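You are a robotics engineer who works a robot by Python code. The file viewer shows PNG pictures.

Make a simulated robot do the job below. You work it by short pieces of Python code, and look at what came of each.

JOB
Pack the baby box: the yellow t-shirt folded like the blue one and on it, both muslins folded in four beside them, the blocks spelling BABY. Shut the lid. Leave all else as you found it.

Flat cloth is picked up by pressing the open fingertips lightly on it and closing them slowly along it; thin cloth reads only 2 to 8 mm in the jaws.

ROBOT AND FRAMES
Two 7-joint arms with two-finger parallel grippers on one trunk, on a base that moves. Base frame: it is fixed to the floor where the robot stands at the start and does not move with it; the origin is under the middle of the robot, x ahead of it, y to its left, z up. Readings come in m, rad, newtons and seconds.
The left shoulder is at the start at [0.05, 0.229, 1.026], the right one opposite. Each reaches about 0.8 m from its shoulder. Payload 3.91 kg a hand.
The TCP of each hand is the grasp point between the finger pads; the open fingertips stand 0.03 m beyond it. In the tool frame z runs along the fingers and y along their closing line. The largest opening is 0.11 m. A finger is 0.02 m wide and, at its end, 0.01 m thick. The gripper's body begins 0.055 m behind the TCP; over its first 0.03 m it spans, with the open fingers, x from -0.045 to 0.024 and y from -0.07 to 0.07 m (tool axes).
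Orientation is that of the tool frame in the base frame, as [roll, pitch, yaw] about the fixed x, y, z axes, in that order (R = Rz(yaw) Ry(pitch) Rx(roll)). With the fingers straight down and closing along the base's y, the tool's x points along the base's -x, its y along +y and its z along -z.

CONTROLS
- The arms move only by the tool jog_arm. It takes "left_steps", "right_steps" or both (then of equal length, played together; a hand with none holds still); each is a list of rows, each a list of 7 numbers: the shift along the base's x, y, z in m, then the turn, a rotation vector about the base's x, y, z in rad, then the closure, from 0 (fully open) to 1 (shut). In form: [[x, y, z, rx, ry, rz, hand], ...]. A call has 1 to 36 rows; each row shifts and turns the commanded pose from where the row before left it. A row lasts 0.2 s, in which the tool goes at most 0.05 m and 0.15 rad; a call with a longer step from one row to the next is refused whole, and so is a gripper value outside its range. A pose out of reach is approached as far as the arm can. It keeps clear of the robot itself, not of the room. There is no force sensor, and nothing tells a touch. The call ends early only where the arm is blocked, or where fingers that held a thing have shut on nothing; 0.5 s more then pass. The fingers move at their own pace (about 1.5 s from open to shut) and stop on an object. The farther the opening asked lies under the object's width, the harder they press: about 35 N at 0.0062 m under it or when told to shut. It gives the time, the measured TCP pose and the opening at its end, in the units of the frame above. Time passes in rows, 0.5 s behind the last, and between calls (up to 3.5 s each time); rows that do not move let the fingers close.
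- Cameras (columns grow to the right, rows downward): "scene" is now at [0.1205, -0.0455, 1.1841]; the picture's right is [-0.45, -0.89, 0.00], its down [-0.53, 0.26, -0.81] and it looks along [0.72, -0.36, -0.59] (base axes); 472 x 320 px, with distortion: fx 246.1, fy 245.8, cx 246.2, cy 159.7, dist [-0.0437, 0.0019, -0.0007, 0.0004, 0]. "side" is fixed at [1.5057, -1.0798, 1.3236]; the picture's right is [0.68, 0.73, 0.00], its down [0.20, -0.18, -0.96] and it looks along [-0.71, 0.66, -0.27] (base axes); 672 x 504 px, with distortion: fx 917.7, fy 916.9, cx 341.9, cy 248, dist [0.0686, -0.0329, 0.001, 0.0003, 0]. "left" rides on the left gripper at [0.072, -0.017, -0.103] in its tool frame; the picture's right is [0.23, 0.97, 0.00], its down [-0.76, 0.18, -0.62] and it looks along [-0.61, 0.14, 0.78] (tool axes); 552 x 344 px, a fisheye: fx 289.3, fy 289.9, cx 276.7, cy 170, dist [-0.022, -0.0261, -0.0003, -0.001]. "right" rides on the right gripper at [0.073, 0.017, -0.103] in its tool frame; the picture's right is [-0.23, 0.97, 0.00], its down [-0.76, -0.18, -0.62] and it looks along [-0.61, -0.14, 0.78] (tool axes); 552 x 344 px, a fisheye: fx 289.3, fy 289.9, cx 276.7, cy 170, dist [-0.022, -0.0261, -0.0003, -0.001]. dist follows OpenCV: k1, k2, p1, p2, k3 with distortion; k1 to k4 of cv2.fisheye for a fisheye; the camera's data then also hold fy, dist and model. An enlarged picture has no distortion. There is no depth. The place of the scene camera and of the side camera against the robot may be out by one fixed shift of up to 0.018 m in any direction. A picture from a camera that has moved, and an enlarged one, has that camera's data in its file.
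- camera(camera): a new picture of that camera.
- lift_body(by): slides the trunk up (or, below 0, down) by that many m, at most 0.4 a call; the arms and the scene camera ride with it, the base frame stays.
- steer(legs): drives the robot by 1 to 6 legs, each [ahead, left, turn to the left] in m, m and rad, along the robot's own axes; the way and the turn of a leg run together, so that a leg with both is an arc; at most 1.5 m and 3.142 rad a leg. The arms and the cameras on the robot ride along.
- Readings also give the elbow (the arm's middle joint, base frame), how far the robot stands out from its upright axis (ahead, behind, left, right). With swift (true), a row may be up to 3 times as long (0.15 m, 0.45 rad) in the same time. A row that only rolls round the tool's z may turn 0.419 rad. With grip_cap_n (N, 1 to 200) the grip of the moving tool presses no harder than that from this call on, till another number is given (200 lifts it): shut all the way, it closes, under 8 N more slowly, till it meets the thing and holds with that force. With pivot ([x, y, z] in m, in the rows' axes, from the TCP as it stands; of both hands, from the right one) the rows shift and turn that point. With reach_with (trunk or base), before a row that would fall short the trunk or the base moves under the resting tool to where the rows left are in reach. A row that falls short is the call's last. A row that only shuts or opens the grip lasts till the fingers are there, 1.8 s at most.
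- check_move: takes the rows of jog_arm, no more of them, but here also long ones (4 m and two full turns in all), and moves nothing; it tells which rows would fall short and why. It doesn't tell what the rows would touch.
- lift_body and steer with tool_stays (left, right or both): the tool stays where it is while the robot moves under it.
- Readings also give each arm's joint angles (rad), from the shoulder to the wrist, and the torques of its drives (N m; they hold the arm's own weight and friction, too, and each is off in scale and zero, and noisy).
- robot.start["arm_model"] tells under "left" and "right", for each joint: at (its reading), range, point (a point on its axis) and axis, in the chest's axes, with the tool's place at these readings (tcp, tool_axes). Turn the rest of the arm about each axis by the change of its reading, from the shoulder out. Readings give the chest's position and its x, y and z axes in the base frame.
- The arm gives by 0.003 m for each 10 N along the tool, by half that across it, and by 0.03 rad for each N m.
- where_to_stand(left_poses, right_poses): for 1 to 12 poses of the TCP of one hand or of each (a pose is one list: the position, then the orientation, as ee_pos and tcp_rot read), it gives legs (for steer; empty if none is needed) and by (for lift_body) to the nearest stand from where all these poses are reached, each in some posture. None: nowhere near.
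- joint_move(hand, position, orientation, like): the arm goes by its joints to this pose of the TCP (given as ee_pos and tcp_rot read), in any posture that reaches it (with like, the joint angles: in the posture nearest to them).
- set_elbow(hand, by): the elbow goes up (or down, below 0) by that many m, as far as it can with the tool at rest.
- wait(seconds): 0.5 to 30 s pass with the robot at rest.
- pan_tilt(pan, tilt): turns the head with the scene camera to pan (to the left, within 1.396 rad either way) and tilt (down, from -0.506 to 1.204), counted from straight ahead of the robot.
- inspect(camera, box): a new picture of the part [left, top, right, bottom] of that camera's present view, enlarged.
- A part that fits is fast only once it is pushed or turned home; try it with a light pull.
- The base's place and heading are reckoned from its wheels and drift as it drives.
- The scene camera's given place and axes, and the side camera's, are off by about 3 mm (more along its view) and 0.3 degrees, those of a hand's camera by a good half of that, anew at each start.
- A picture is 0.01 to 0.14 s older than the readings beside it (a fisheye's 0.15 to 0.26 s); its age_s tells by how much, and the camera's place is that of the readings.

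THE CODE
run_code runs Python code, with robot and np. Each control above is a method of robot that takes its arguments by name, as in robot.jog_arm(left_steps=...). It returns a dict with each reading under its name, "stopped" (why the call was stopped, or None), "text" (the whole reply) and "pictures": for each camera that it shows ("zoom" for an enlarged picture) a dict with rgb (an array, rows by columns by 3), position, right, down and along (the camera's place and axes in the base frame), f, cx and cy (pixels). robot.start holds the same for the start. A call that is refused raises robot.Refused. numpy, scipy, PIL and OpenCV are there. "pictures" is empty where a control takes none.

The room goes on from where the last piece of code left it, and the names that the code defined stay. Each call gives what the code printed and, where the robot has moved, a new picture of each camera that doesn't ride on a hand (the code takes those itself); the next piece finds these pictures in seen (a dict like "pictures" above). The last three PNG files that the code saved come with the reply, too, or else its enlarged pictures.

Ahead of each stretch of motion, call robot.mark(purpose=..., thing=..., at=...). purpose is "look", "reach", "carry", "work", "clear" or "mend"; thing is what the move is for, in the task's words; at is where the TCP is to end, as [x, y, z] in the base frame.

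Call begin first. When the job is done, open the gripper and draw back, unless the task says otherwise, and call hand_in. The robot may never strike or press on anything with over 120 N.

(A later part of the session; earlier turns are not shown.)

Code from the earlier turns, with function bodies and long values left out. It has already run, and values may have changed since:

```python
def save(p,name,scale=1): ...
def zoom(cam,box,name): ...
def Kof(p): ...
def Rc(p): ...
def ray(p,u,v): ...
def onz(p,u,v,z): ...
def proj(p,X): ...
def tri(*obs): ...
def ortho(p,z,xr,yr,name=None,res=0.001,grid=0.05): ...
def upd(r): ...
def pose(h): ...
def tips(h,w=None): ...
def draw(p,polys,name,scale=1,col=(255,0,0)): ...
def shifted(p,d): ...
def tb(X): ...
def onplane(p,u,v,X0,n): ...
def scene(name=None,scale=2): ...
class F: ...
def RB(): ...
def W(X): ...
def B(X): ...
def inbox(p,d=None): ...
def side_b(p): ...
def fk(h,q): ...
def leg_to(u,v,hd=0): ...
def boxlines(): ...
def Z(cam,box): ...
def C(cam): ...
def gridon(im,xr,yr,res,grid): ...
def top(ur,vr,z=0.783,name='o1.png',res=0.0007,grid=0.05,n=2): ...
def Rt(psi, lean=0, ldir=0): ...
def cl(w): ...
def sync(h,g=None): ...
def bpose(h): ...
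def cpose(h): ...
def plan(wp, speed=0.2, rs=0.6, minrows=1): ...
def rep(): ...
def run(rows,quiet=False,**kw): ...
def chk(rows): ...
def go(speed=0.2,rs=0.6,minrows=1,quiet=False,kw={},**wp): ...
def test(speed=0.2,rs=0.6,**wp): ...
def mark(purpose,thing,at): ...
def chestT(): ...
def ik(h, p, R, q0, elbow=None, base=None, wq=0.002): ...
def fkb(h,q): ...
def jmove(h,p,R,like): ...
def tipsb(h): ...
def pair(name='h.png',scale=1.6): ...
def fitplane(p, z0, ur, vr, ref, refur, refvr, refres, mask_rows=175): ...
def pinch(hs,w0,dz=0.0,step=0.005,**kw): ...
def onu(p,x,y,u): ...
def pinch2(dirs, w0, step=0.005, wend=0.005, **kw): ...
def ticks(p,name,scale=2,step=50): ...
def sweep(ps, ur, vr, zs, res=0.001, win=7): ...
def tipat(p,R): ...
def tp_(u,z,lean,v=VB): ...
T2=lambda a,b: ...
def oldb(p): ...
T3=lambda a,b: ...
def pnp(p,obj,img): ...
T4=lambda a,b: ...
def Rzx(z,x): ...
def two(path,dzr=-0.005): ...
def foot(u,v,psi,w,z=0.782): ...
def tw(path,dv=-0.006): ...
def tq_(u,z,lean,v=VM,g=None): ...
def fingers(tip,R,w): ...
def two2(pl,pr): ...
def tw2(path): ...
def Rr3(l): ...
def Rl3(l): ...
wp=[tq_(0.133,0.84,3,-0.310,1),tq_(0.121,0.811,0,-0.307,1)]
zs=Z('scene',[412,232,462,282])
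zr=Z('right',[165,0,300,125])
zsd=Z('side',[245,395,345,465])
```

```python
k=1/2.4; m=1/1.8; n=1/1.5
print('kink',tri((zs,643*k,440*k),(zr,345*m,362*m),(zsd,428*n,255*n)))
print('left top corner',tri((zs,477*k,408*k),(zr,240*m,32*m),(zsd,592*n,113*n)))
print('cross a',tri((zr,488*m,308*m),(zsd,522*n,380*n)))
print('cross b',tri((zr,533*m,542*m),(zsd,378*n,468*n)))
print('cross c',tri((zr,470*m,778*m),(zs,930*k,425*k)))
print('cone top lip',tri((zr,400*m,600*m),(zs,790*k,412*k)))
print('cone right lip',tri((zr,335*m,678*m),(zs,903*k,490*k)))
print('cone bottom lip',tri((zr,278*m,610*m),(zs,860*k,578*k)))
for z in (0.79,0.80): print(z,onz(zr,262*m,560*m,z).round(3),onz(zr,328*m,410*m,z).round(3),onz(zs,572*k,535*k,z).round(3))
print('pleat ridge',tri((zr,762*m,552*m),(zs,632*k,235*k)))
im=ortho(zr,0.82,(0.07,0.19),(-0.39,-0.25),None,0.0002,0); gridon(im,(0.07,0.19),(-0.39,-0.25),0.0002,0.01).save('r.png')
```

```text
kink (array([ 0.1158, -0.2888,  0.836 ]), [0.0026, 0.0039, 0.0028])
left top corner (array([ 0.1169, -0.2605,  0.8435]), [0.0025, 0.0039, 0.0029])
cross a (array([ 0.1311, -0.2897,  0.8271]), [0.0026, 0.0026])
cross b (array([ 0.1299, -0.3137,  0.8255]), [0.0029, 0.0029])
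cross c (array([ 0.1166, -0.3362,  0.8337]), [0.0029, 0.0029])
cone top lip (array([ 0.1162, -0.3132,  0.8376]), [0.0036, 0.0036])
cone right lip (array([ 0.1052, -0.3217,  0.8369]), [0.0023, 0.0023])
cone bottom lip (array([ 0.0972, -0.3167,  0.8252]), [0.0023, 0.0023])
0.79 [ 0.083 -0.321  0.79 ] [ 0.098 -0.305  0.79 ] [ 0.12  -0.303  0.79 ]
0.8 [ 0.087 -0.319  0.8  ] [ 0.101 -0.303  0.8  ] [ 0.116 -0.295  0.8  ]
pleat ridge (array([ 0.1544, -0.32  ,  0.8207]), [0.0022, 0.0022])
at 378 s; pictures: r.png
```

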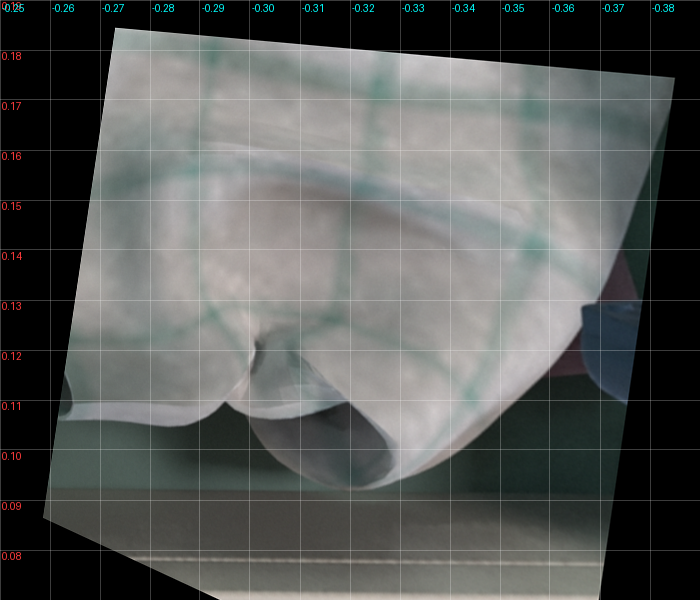

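```python
Rs=Rt(180,15,180)
mark('mend','white muslin: curled corner',(0.104,-0.32,0.842))
wp=[(np.array([0.125,-0.325,0.925]),Rt(140,8,180),cl(0.012)),(tipat((0.101,-0.314,0.862),Rs),Rs,1.)]
t=test(right=wp+[(tipat((0.112,-0.314,0.812),Rs),Rs,1.)],speed=0.1)
if 'every row' in t:
    go(right=wp,speed=0.1)
    zr2=Z('right',[190,30,390,200]); draw(zr2,fingers(np.array([0.108,-0.314,0.828]),Rs,0.0),'r.png',1.7)
    zs2=Z('scene',[412,232,472,290]); save(zs2,'s.png',2.2)
```

```text
16 rows: every row is in reach
left at [0.1998 0.4409 0.9305] err mm [-0.2  0.9  0.5] rot 0.005 w 0.0199 elbow [-0.011  0.622  1.216] q [ 1.66  0.98 -1.99  1.63  1.83 -1.27 -2.05] tq [10.02, -0.53, 6.29, -1.73, 0.11, -0.01, -0.18]
right at [ 0.0931 -0.3134  0.8915] err mm [-0.2  0.6  0.5] rot 0.003 w 0.0 elbow [-0.209 -0.393  1.217] q [ 0.96  1.68 -1.47  2.02  1.27 -0.85  0.46] tq [5.0, 7.7, 4.64, 1.4, -0.12, 0.15, 0.16]
at 381 s; pictures: scene, side, r.png, s.png
```

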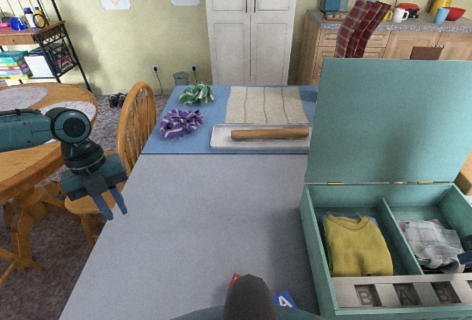

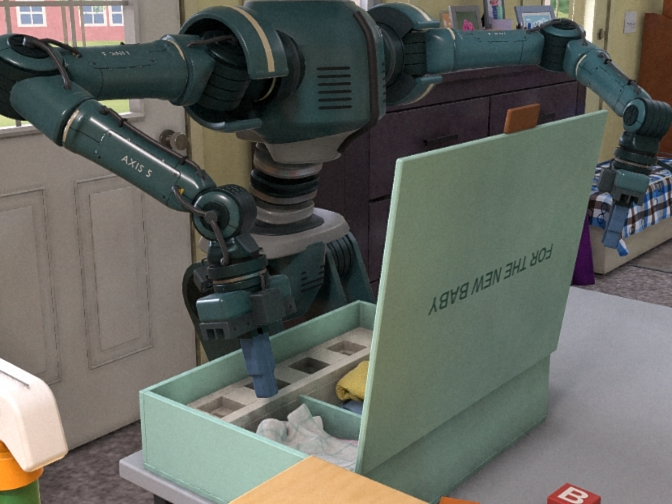

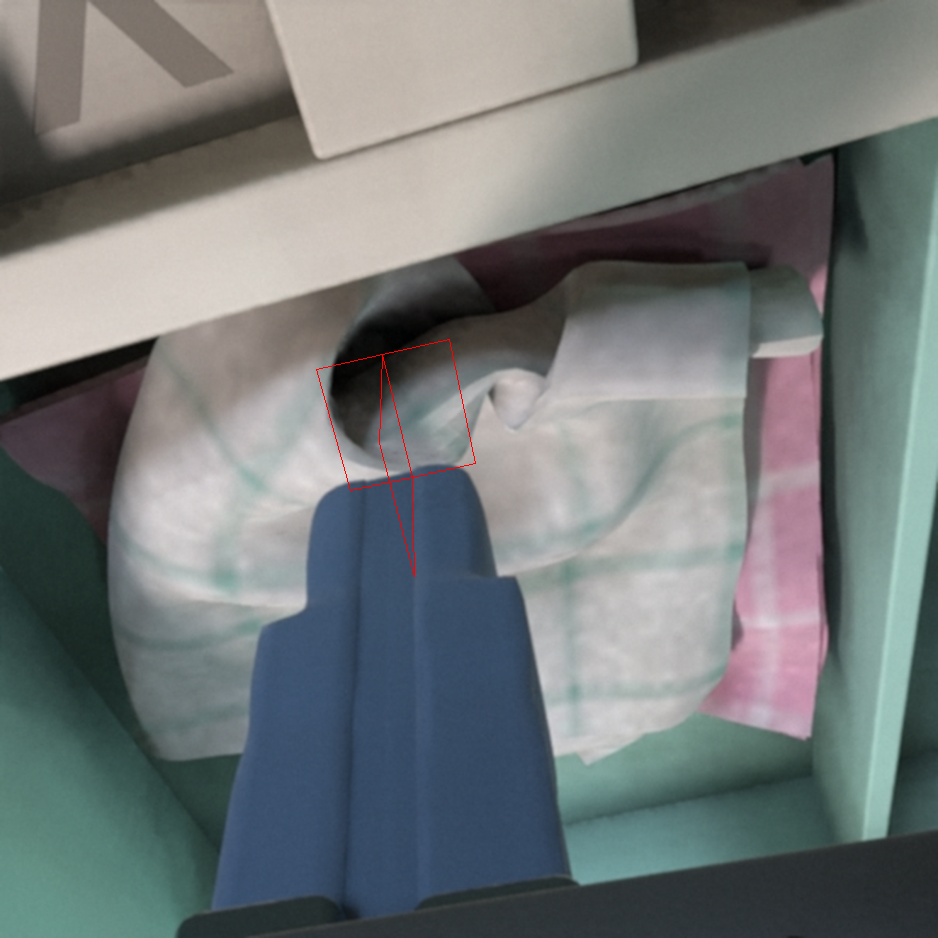

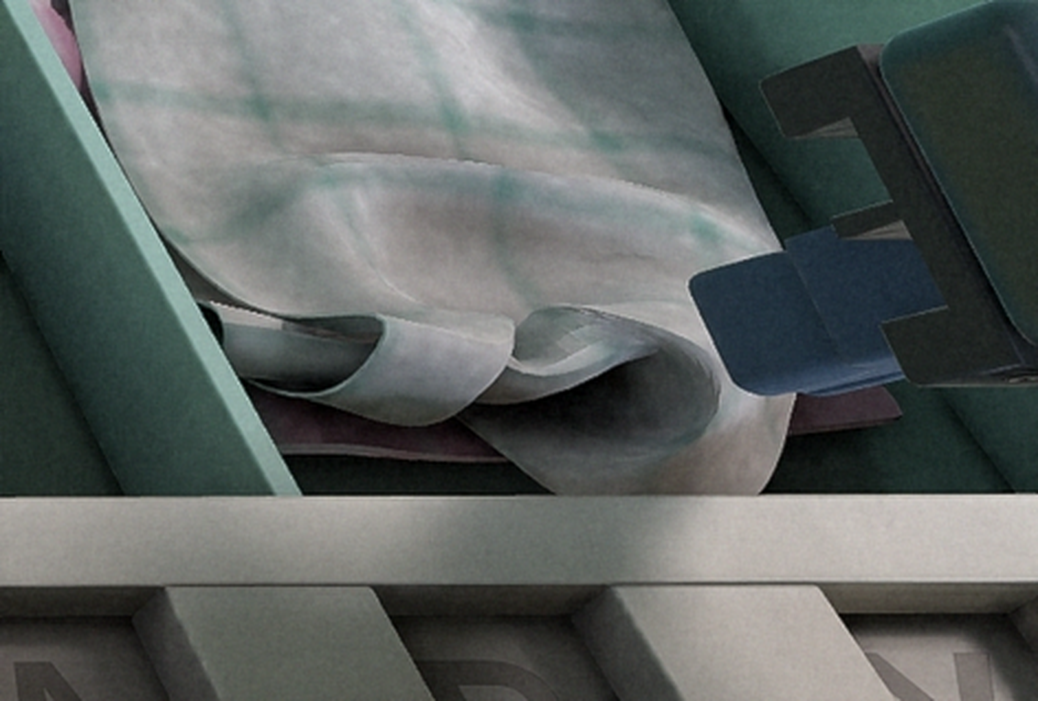

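```python
print(rep())
pr=C('right'); save(pr,'r.png',2)
sc=C('scene'); save(sc,'sc.png',2)
sd=Z('side',[200,130,520,370]); save(sd,'sd.png',1)
```

```text
left at [0.1998 0.4409 0.9305] err mm [-0.2  0.9  0.5] rot 0.005 w 0.0199 elbow [-0.011  0.622  1.216] q [ 1.66  0.98 -1.99  1.63  1.83 -1.27 -2.05] tq [10.02, -0.53, 6.29, -1.73, 0.11, -0.01, -0.18]
right at [ 0.0931 -0.3134  0.8915] err mm [-0.2  0.6  0.5] rot 0.003 w 0.0 elbow [-0.209 -0.393  1.217] q [ 0.96  1.68 -1.47  2.02  1.27 -0.85  0.46] tq [5.0, 7.7, 4.64, 1.4, -0.12, 0.15, 0.16]
None
at 381 s; pictures: r.png, sc.png, sd.png
```

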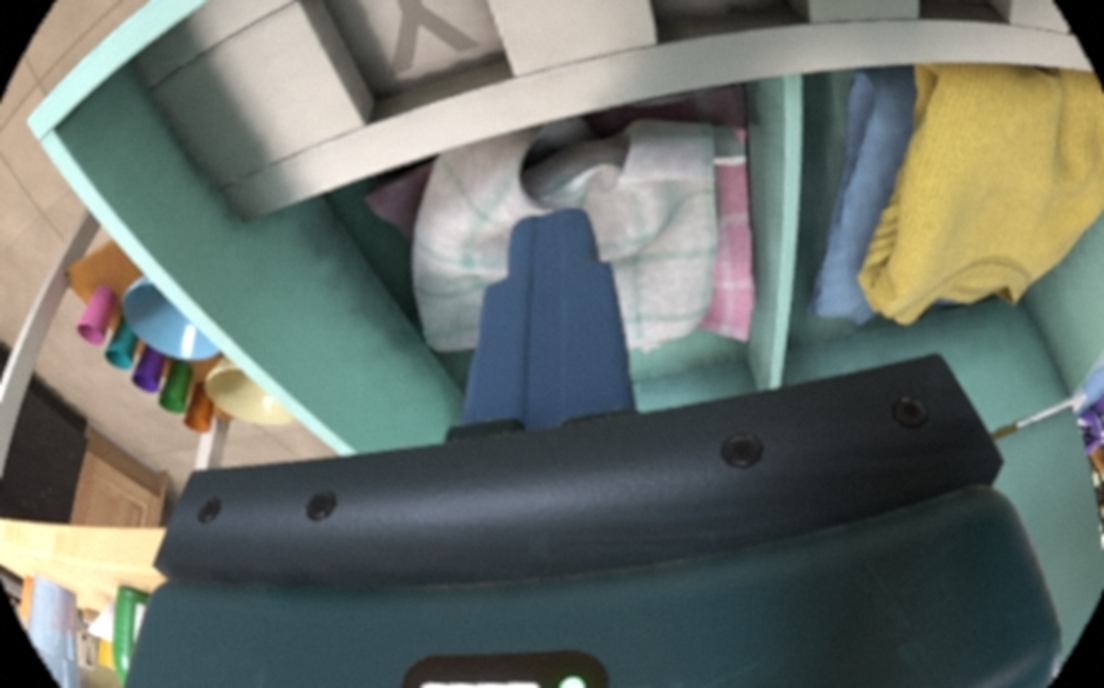

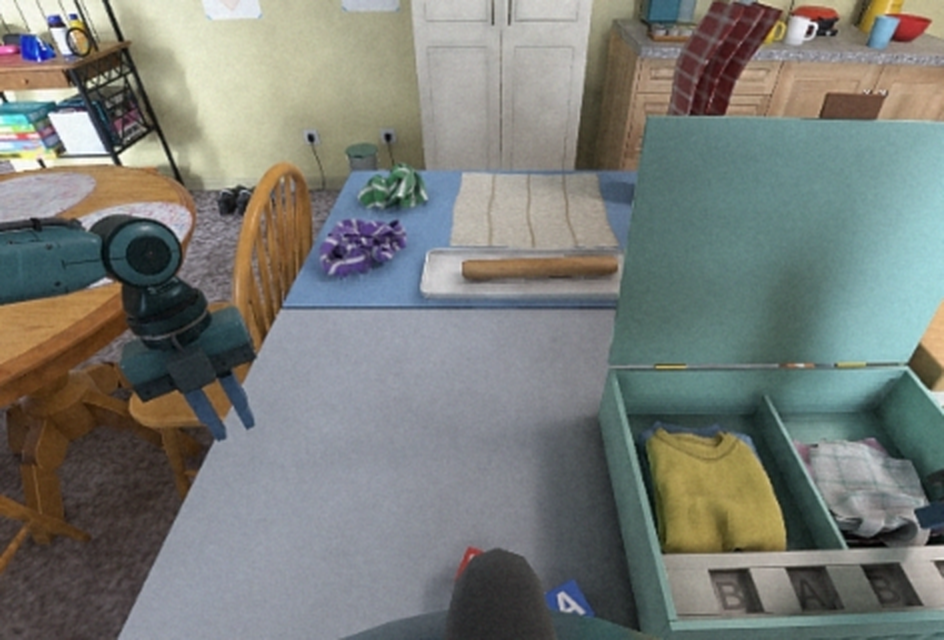

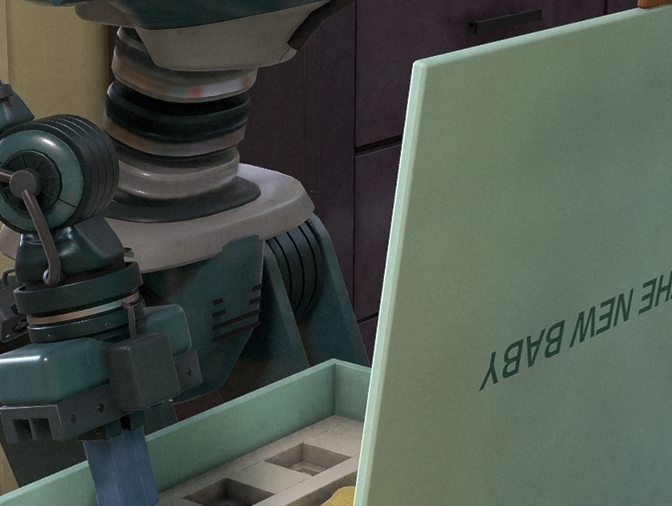

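```python
z1=Z('right',[170,20,400,190]); save(z1,'z1.png',1.5)
z2=Z('scene',[385,200,472,290]); save(z2,'z2.png',1.5)
```

```text
at 381 s; pictures: z1.png, z2.png
```

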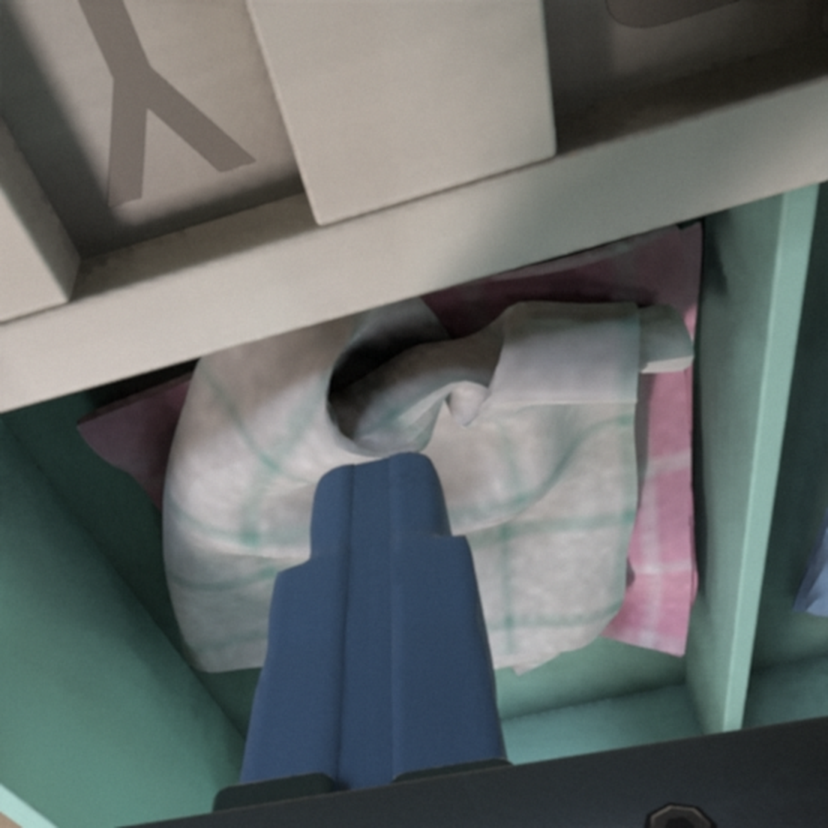

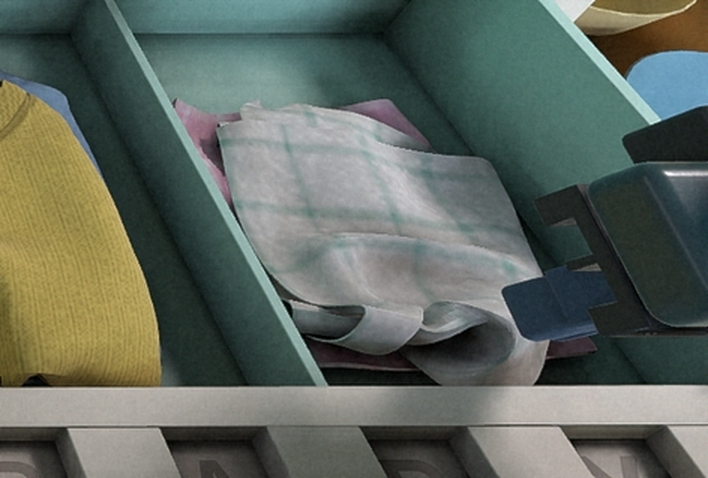

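```python
mark('mend','white muslin: unroll the curled corner',tipat((0.110,-0.33,0.812),Rs))
go(right=[(tipat((0.105,-0.313,0.835),Rs),Rs,1.0),(tipat((0.110,-0.314,0.812),Rs),Rs,1.0)],speed=0.07)
z1=Z('right',[170,20,400,190]); save(z1,'z1.png',1.2)
z2=Z('scene',[385,200,472,290]); save(z2,'z2.png',1.2)
```

```text
left at [0.2    0.4409 0.9303] err mm [-0.   0.9  0.3] rot 0.005 w 0.0199 elbow [-0.011  0.622  1.216] q [ 1.66  0.98 -1.99  1.63  1.83 -1.27 -2.05] tq [9.74, -0.92, 6.47, -1.72, 0.08, 0.02, -0.18]
right at [ 0.1025 -0.3139  0.8418] err mm [0.3 0.1 0.8] rot 0.007 w 0.0 elbow [-0.182 -0.393  1.195] q [ 0.9   1.57 -1.52  1.9   1.18 -0.75  0.51] tq [4.96, 7.92, 4.32, 1.69, -0.17, 0.19, 0.13]
at 382 s; pictures: scene, side, z1.png, z2.png
```

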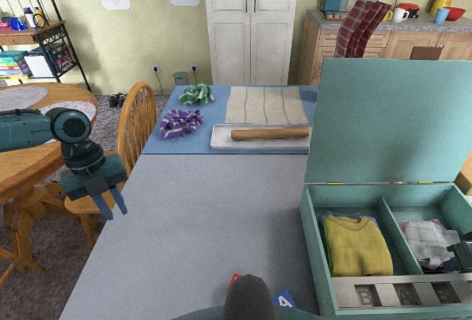

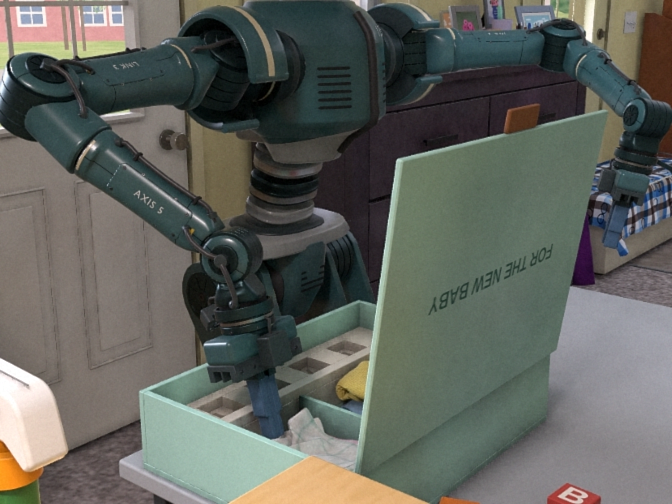

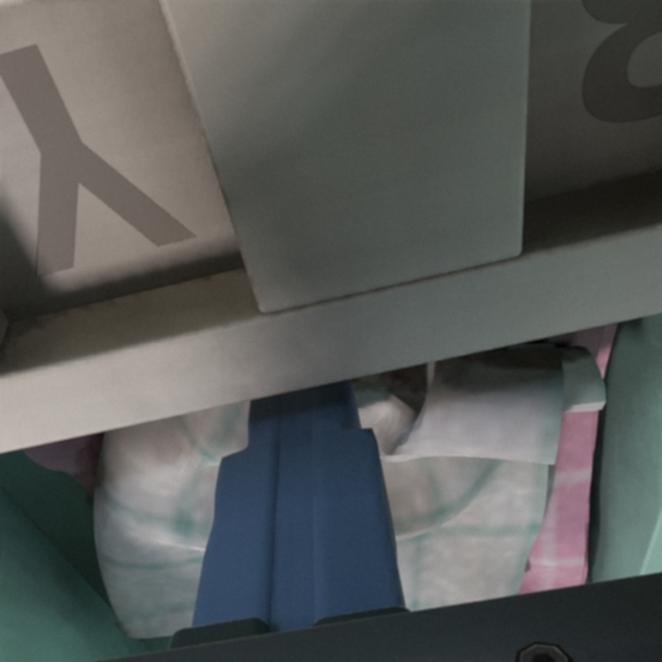

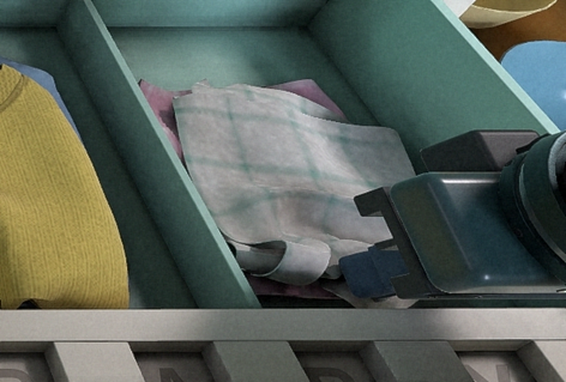

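```python
go(right=[(tipat((0.110,-0.332,0.812),Rs),Rs,cl(0.07))],speed=0.02,minrows=7)
robot.wait(seconds=0.5)
z1=Z('right',[150,20,420,200]); save(z1,'z1.png',1.2)
z2=Z('scene',[385,200,472,290]); save(z2,'z2.png',1.2)
z3=Z('side',[220,380,380,490]); save(z3,'z3.png',1.2)
```

```text
left at [0.1999 0.441  0.9303] err mm [-0.1  1.   0.3] rot 0.005 w 0.0199 elbow [-0.011  0.622  1.216] q [ 1.66  0.98 -1.99  1.63  1.83 -1.27 -2.05] tq [10.07, -0.89, 6.75, -1.71, 0.07, 0.0, -0.25]
right at [ 0.1022 -0.3322  0.8418] err mm [-0.  -0.2  0.8] rot 0.005 w 0.0694 elbow [-0.186 -0.392  1.198] q [ 0.89  1.59 -1.52  1.86  1.25 -0.72  0.42] tq [4.86, 8.34, 4.39, 1.58, -0.11, 0.13, 0.11]
at 385 s; pictures: scene, side, z1.png, z2.png, z3.png
```

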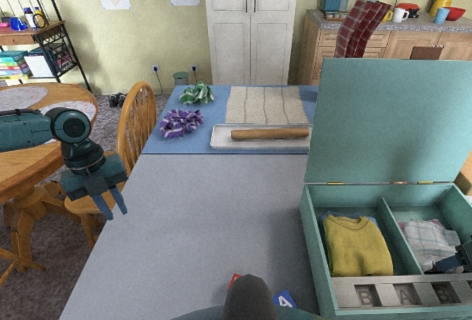

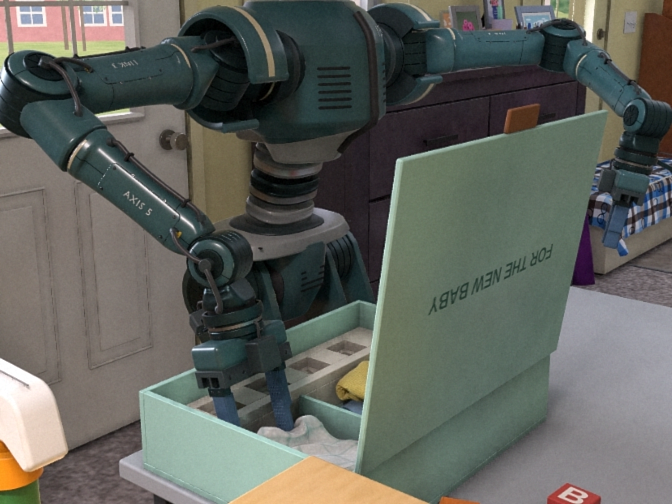

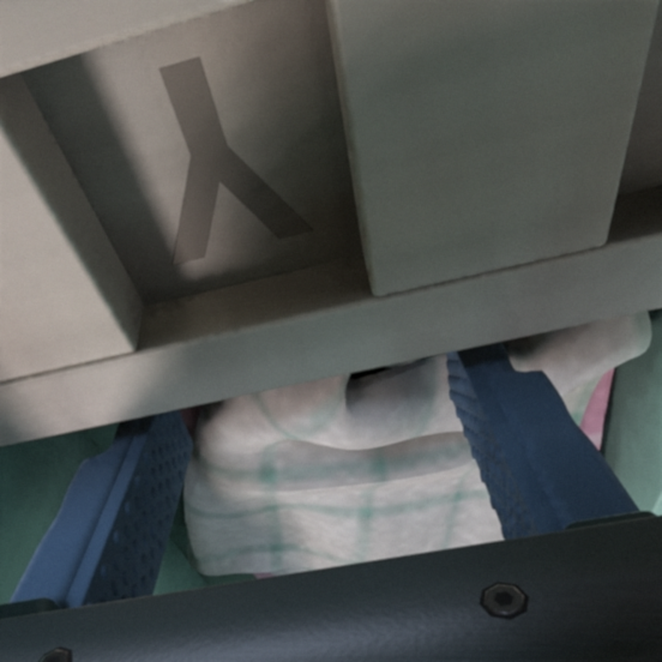

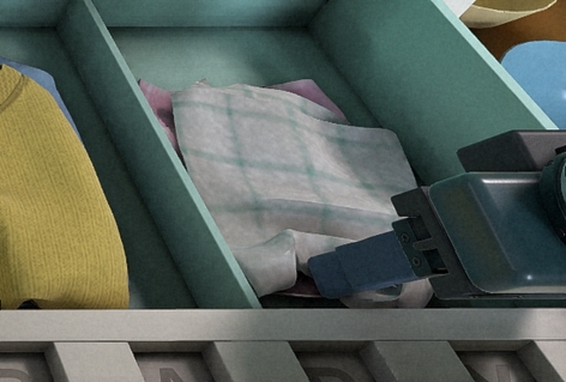

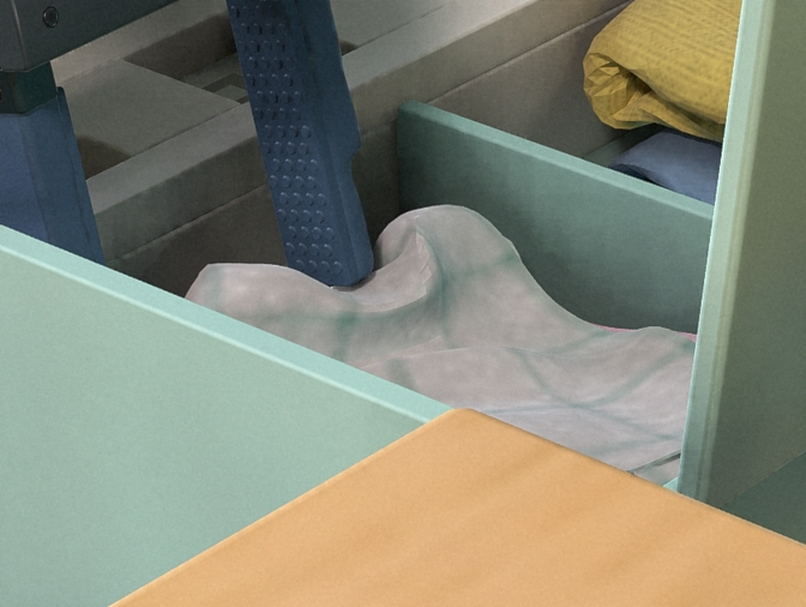

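```python
mark('mend','white muslin: lift clear of the curled corner',tipat((0.125,-0.332,0.875),Rs))
go(right=[(tipat((0.108,-0.332,0.84),Rs),Rs,None),(tipat((0.125,-0.332,0.875),Rs),Rs,None)],speed=0.1)
z1=Z('right',[150,20,420,200]); save(z1,'z1.png',1.2)
z2=Z('scene',[385,200,472,290]); save(z2,'z2.png',1.2)
z3=Z('side',[220,380,380,490]); save(z3,'z3.png',1.2)
```

```text
left at [0.1999 0.4409 0.9303] err mm [-0.1  0.9  0.3] rot 0.005 w 0.0199 elbow [-0.011  0.622  1.216] q [ 1.66  0.97 -1.99  1.63  1.83 -1.27 -2.05] tq [10.69, -0.38, 6.26, -1.06, 0.08, 0.02, -0.18]
right at [ 0.118  -0.3318  0.9047] err mm [0.7 0.2 0.7] rot 0.007 w 0.0694 elbow [-0.199 -0.393  1.211] q [ 0.96  1.64 -1.39  1.91  1.37 -0.91  0.35] tq [5.73, 6.96, 5.09, 1.11, -0.12, 0.14, 0.11]
at 386 s; pictures: scene, side, z1.png, z2.png, z3.png
```

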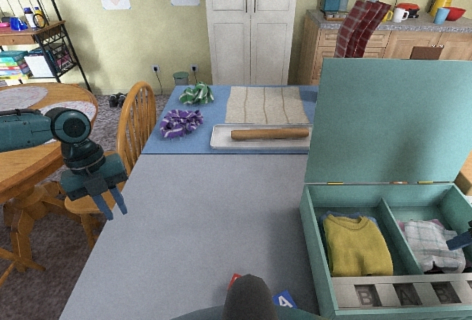

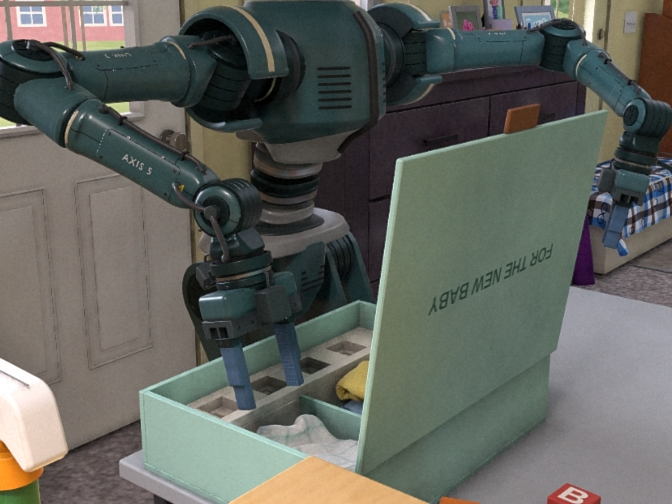

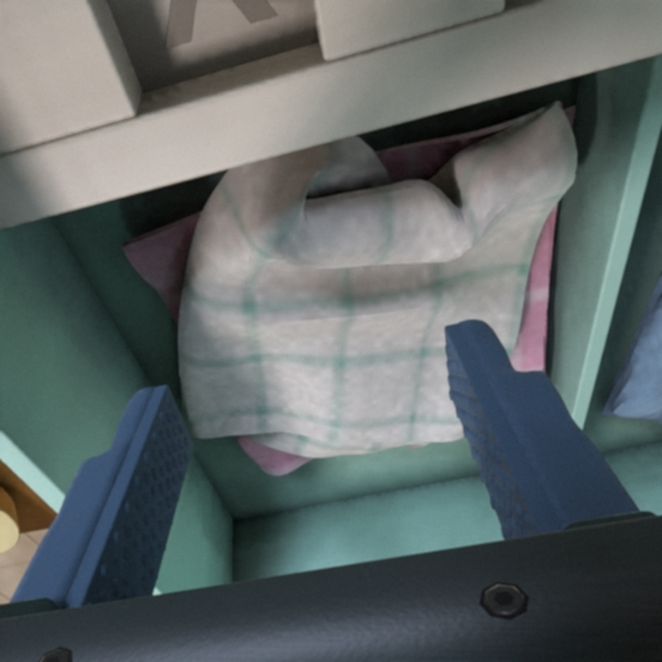

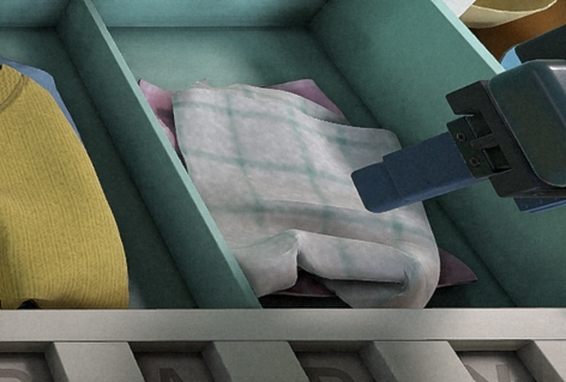

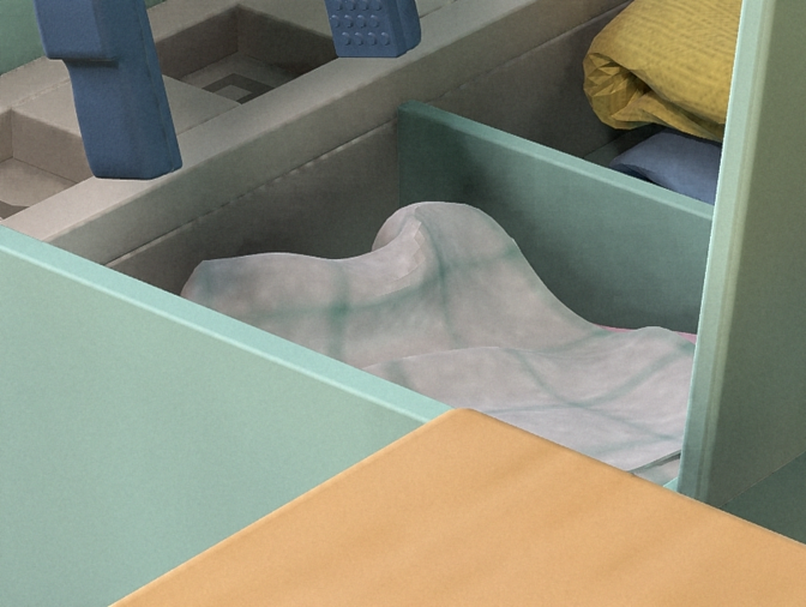

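```python
ur=(0.06,0.31); vr=(-0.42,-0.20)
a=ortho(z1,0.805,ur,vr,None,0.0003,0); gridon(a,ur,vr,0.0003,0.02).save('o1.png')
b=ortho(z2,0.805,ur,vr,None,0.0003,0); gridon(b,ur,vr,0.0003,0.02).save('o2.png')
c=Z('right',[205,45,355,140]); save(c,'z4.png',1.3)
```

```text
at 386 s; pictures: o1.png, o2.png, z4.png
```

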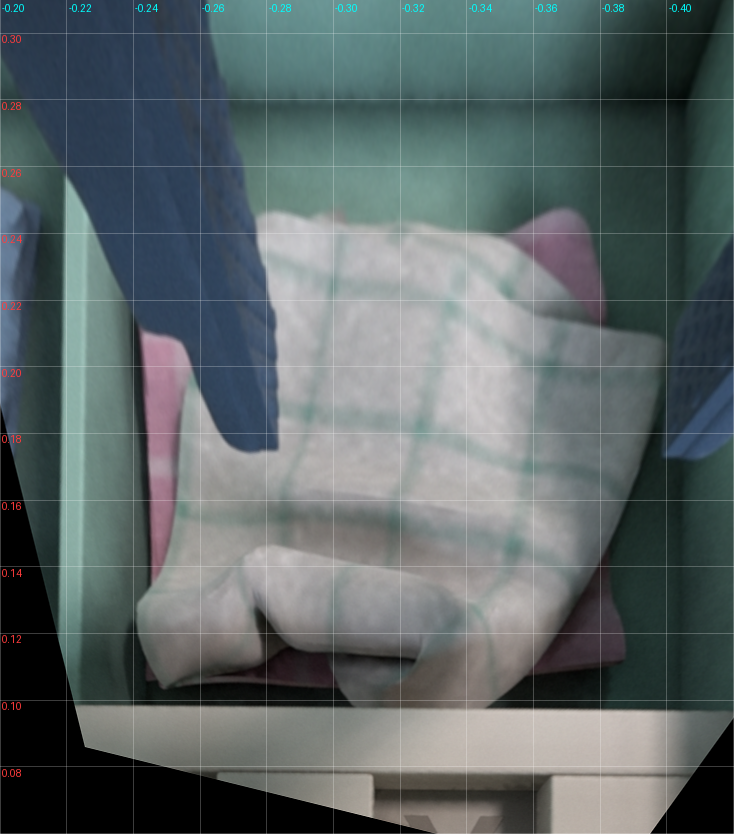

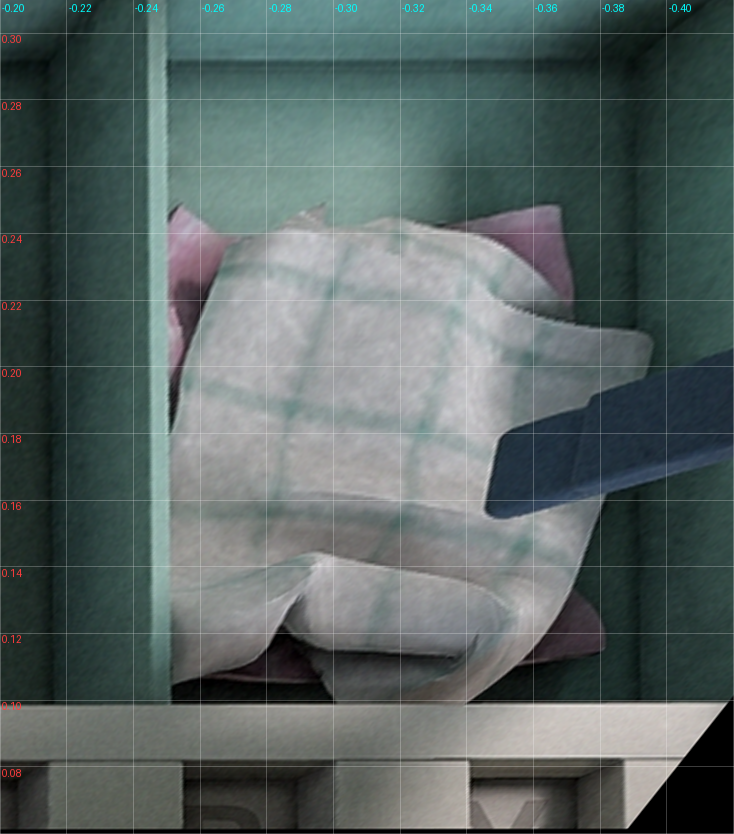

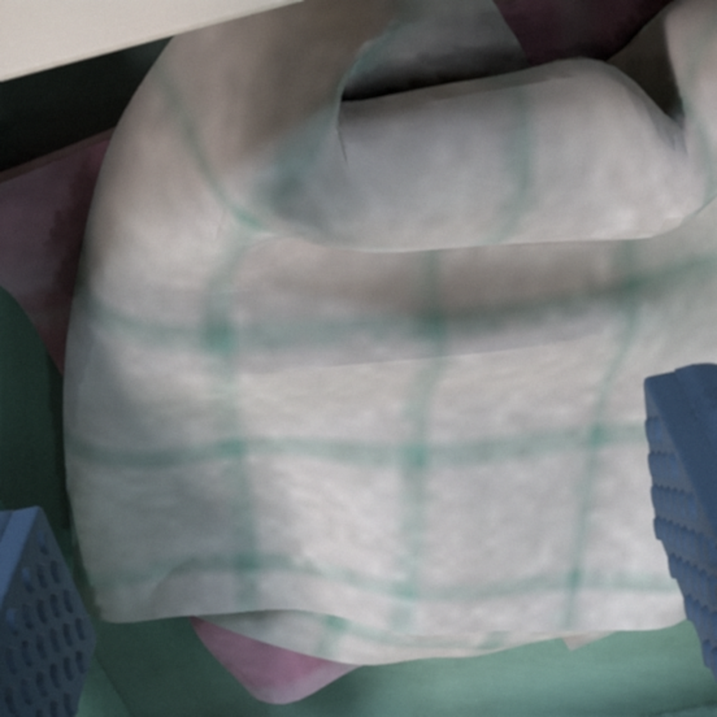

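```python
print(z4:=c['rgb'].shape, z3['rgb'].shape, z2['rgb'].shape, z1['rgb'].shape)
def s(x,y,k): return ((x+0.5)/k-0.5,(y+0.5)/k-0.5)
print('cross',tri((c,*s(250,215,1.3)),(z3,*s(343,312,1.2))))
print('mouth',tri((c,*s(343,85,1.3)),(z2,*s(408,280,1.2))))
print('mouth side',tri((c,*s(345,80,1.3)),(z3,*s(208,263,1.2))))
print('kink',tri((z1,*s(470,240,1.2)),(z2,*s(298,232,1.2)),(z3,*s(420,222,1.2))))
print('rail edge', [onz(z1,*s(x,y,1.2),0.85) for x,y in[(5,226),(655,55)]])
for zz in (0.80,0.81,0.82):
    print(zz,[onz(z1,*s(x,y,1.2),zz).round(3) for x,y in[(225,172),(200,210),(180,300),(305,200),(350,137),(388,180)]])
```

```text
(552, 552, 3) (506, 672, 3) (319, 472, 3) (552, 552, 3)
cross (array([ 0.1289, -0.326 ,  0.8253]), [0.0191, 0.0191])
mouth (array([ 0.1032, -0.3232,  0.8246]), [0.0024, 0.0024])
mouth side (array([ 0.1   , -0.3192,  0.8308]), [0.0043, 0.0043])
kink (array([ 0.1279, -0.2753,  0.8313]), [0.0055, 0.0015, 0.0043])
rail edge [array([ 0.07741146, -0.39315498,  0.85      ]), array([ 0.07914292, -0.24669372,  0.85      ])]
0.8 [array([ 0.1  , -0.347,  0.8  ]), array([ 0.11 , -0.359,  0.8  ]), array([ 0.14 , -0.379,  0.8  ]), array([ 0.115, -0.325,  0.8  ]), array([ 0.1  , -0.308,  0.8  ]), array([ 0.116, -0.298,  0.8  ])]
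0.81 [array([ 0.096, -0.346,  0.81 ]), array([ 0.105, -0.357,  0.81 ]), array([ 0.133, -0.375,  0.81 ]), array([ 0.11 , -0.325,  0.81 ]), array([ 0.096, -0.308,  0.81 ]), array([ 0.111, -0.299,  0.81 ])]
0.82 [array([ 0.092, -0.344,  0.82 ]), array([ 0.1  , -0.354,  0.82 ]), array([ 0.127, -0.372,  0.82 ]), array([ 0.105, -0.324,  0.82 ]), array([ 0.092, -0.309,  0.82 ]), array([ 0.105, -0.3  ,  0.82 ])]
at 386 s; pictures: none, as the robot has not moved
```

```python
R1=Rt(145,8,20); P1=np.array((0.112,-0.348,0.803))
draw(z1,fingers(P1,R1,0.04),'d1.png',1.5)
draw(z2,fingers(P1,R1,0.04),'d2.png',1.5)
def bodybox(tip,R,h=0.085):
    return [tip+R@np.array([x,y,-h]) for x,y in[(-.045,-.07),(-.045,.07),(.024,.07),(.024,-.07),(-.045,-.07)]]
print(np.round(bodybox(P1,R1),3))
R2=Rt(180,12,90)
print(test(right=[(tipat(P1+[0.006,0,0.05],R1),R1,cl(0.04)),(tipat(P1,R1),R1,None),(tipat(P1+[0.01,0,0.045],R1),R1,None),(tipat((0.135,-0.372,0.81),R2),R2,None)]))
```

```text
[[ 0.12  -0.427  0.892]
 [ 0.199 -0.313  0.876]
 [ 0.143 -0.273  0.881]
 [ 0.064 -0.387  0.897]
 [ 0.12  -0.427  0.892]]
14 rows: every row is in reach
every row is in reach
at 386 s; pictures: scene, side, d1.png, d2.png
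```

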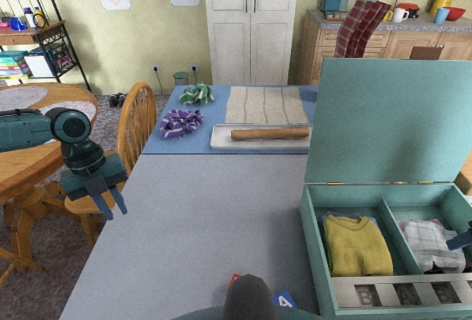

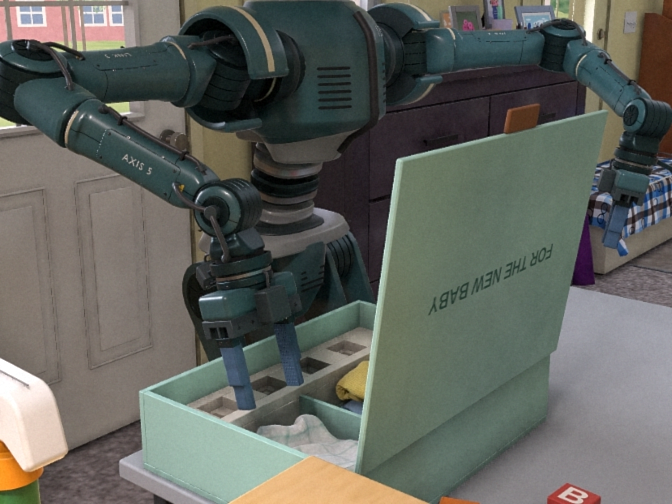

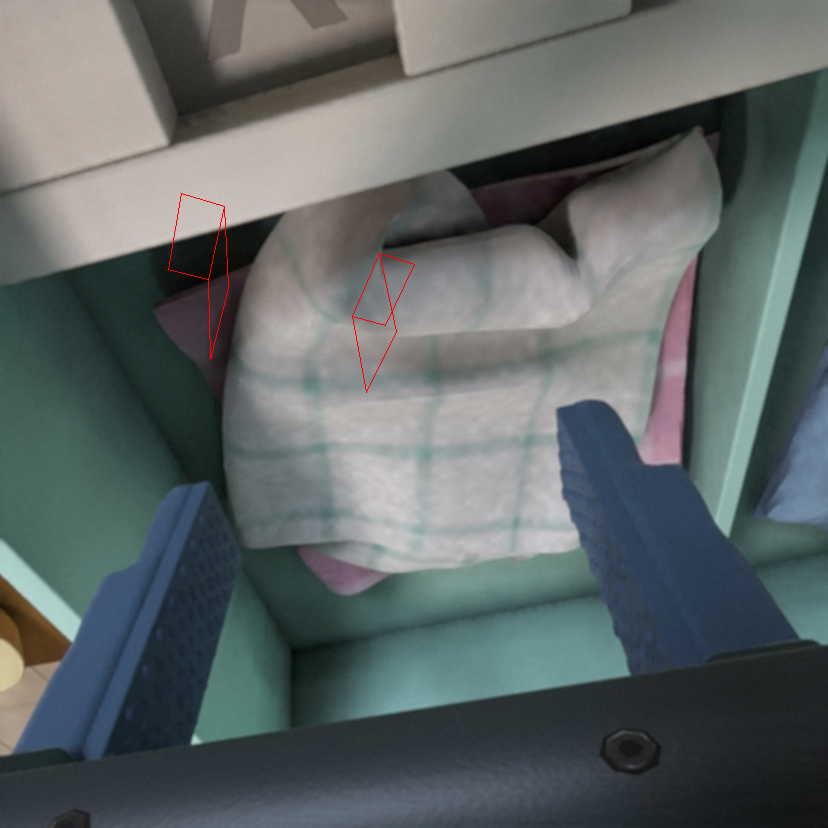

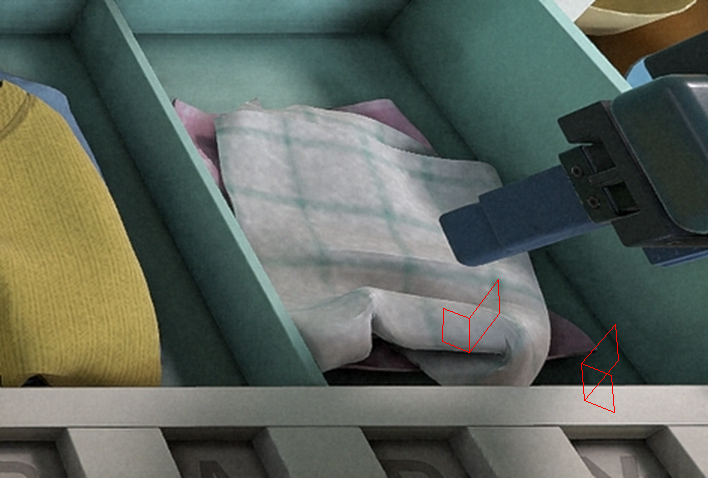

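```python
P1=np.array((0.111,-0.348,0.803))
mark('mend','white muslin: pinch the rolled corner',tipat(P1,R1))
go(right=[(tipat(P1+[0.008,0,0.052],R1),R1,cl(0.038)),(tipat(P1,R1),R1,None)],speed=[0.08,0.06],rs=0.6)
go(right=[(None,None,1.0)],minrows=7)
robot.wait(seconds=0.5)
z1=Z('right',[150,20,420,200]); save(z1,'z1.png',1.2)
z2=Z('scene',[385,200,472,290]); save(z2,'z2.png',1.2)
z3=Z('side',[220,380,380,490]); save(z3,'z3.png',1.2)
```

```text
left at [0.1999 0.441  0.9303] err mm [-0.1  1.   0.3] rot 0.005 w 0.0199 elbow [-0.011  0.622  1.216] q [ 1.66  0.98 -1.99  1.63  1.83 -1.27 -2.05] tq [9.79, -0.76, 6.66, -1.74, 0.04, -0.02, -0.25]
right at [ 0.1151 -0.3468  0.8334] err mm [ 0.2 -0.2  0.7] rot 0.005 w 0.0396 elbow [-0.127 -0.38   1.155] q [ 0.9   1.34 -1.37  1.56  1.4  -1.26  0.85] tq [7.79, 8.13, 4.97, 1.83, 0.11, -0.11, 0.07]
left at [0.1999 0.4409 0.9303] err mm [-0.1  0.9  0.3] rot 0.005 w 0.0199 elbow [-0.011  0.622  1.216] q [ 1.66  0.98 -1.99  1.63  1.83 -1.27 -2.05] tq [10.59, -0.68, 6.15, -1.83, 0.02, -0.06, -0.22]
right at [ 0.115  -0.3466  0.8338] err mm [ 0.  -0.1  1.1] rot 0.005 w 0.0019 elbow [-0.127 -0.38   1.155] q [ 0.9   1.34 -1.37  1.56  1.4  -1.26  0.85] tq [8.44, 8.42, 4.78, 1.41, 0.06, -0.14, 0.08]
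at 392 s; pictures: scene, side, z1.png, z2.png, z3.png
```

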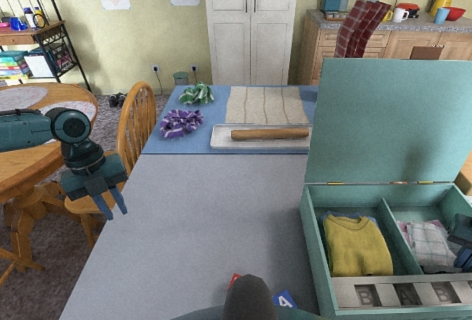

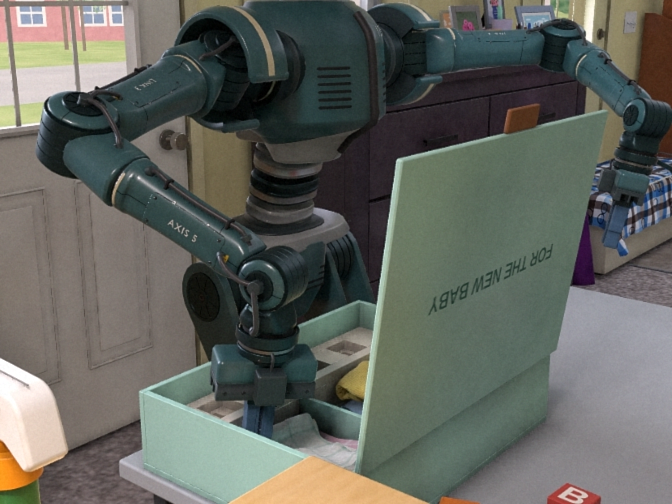

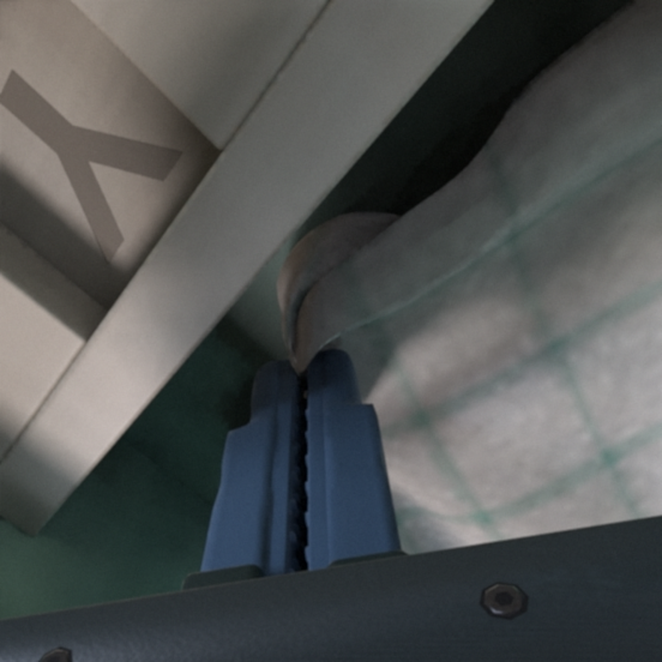

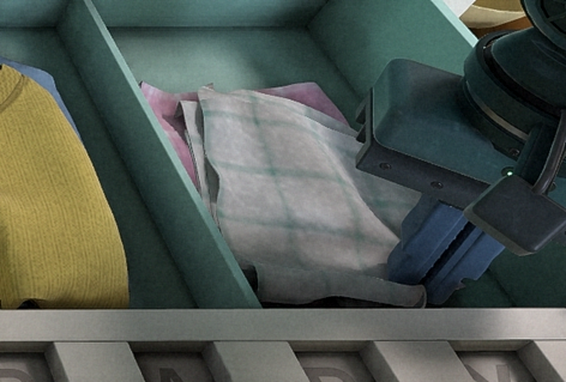

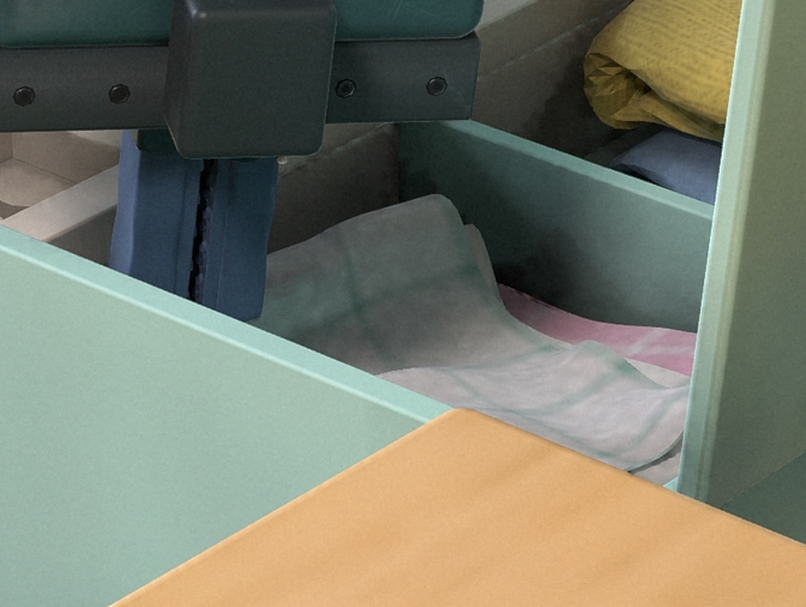

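```python
R15=Rt(170,8,40)
P2=np.array((0.132,-0.345,0.862))
mark('mend','white muslin: lift the corner free',tipat(P2,R15))
go(right=[(tipat(P1+[0.006,0.001,0.025],R1),R1,None),(tipat(P2,R15),R15,None)],speed=0.06,rs=0.5)
robot.wait(seconds=0.5)
z1=Z('right',[150,20,420,200]); save(z1,'z1.png',1.2)
z2=Z('scene',[385,200,472,290]); save(z2,'z2.png',1.2)
z3=Z('side',[220,380,380,490]); save(z3,'z3.png',1.2)
```

```text
left at [0.1999 0.441  0.9303] err mm [-0.1  1.   0.3] rot 0.005 w 0.0199 elbow [-0.011  0.622  1.216] q [ 1.66  0.97 -1.99  1.63  1.83 -1.27 -2.05] tq [10.28, -0.8, 6.78, -1.75, 0.06, 0.04, -0.2]
right at [ 0.1354 -0.342   0.8924] err mm [0.2 0.4 0.7] rot 0.007 w 0.0019 elbow [-0.127 -0.382  1.167] q [ 1.    1.37 -1.3   1.63  1.37 -1.42  0.46] tq [8.81, 7.44, 5.65, 1.38, 0.07, -0.21, 0.09]
at 394 s; pictures: scene, side, z1.png, z2.png, z3.png
```

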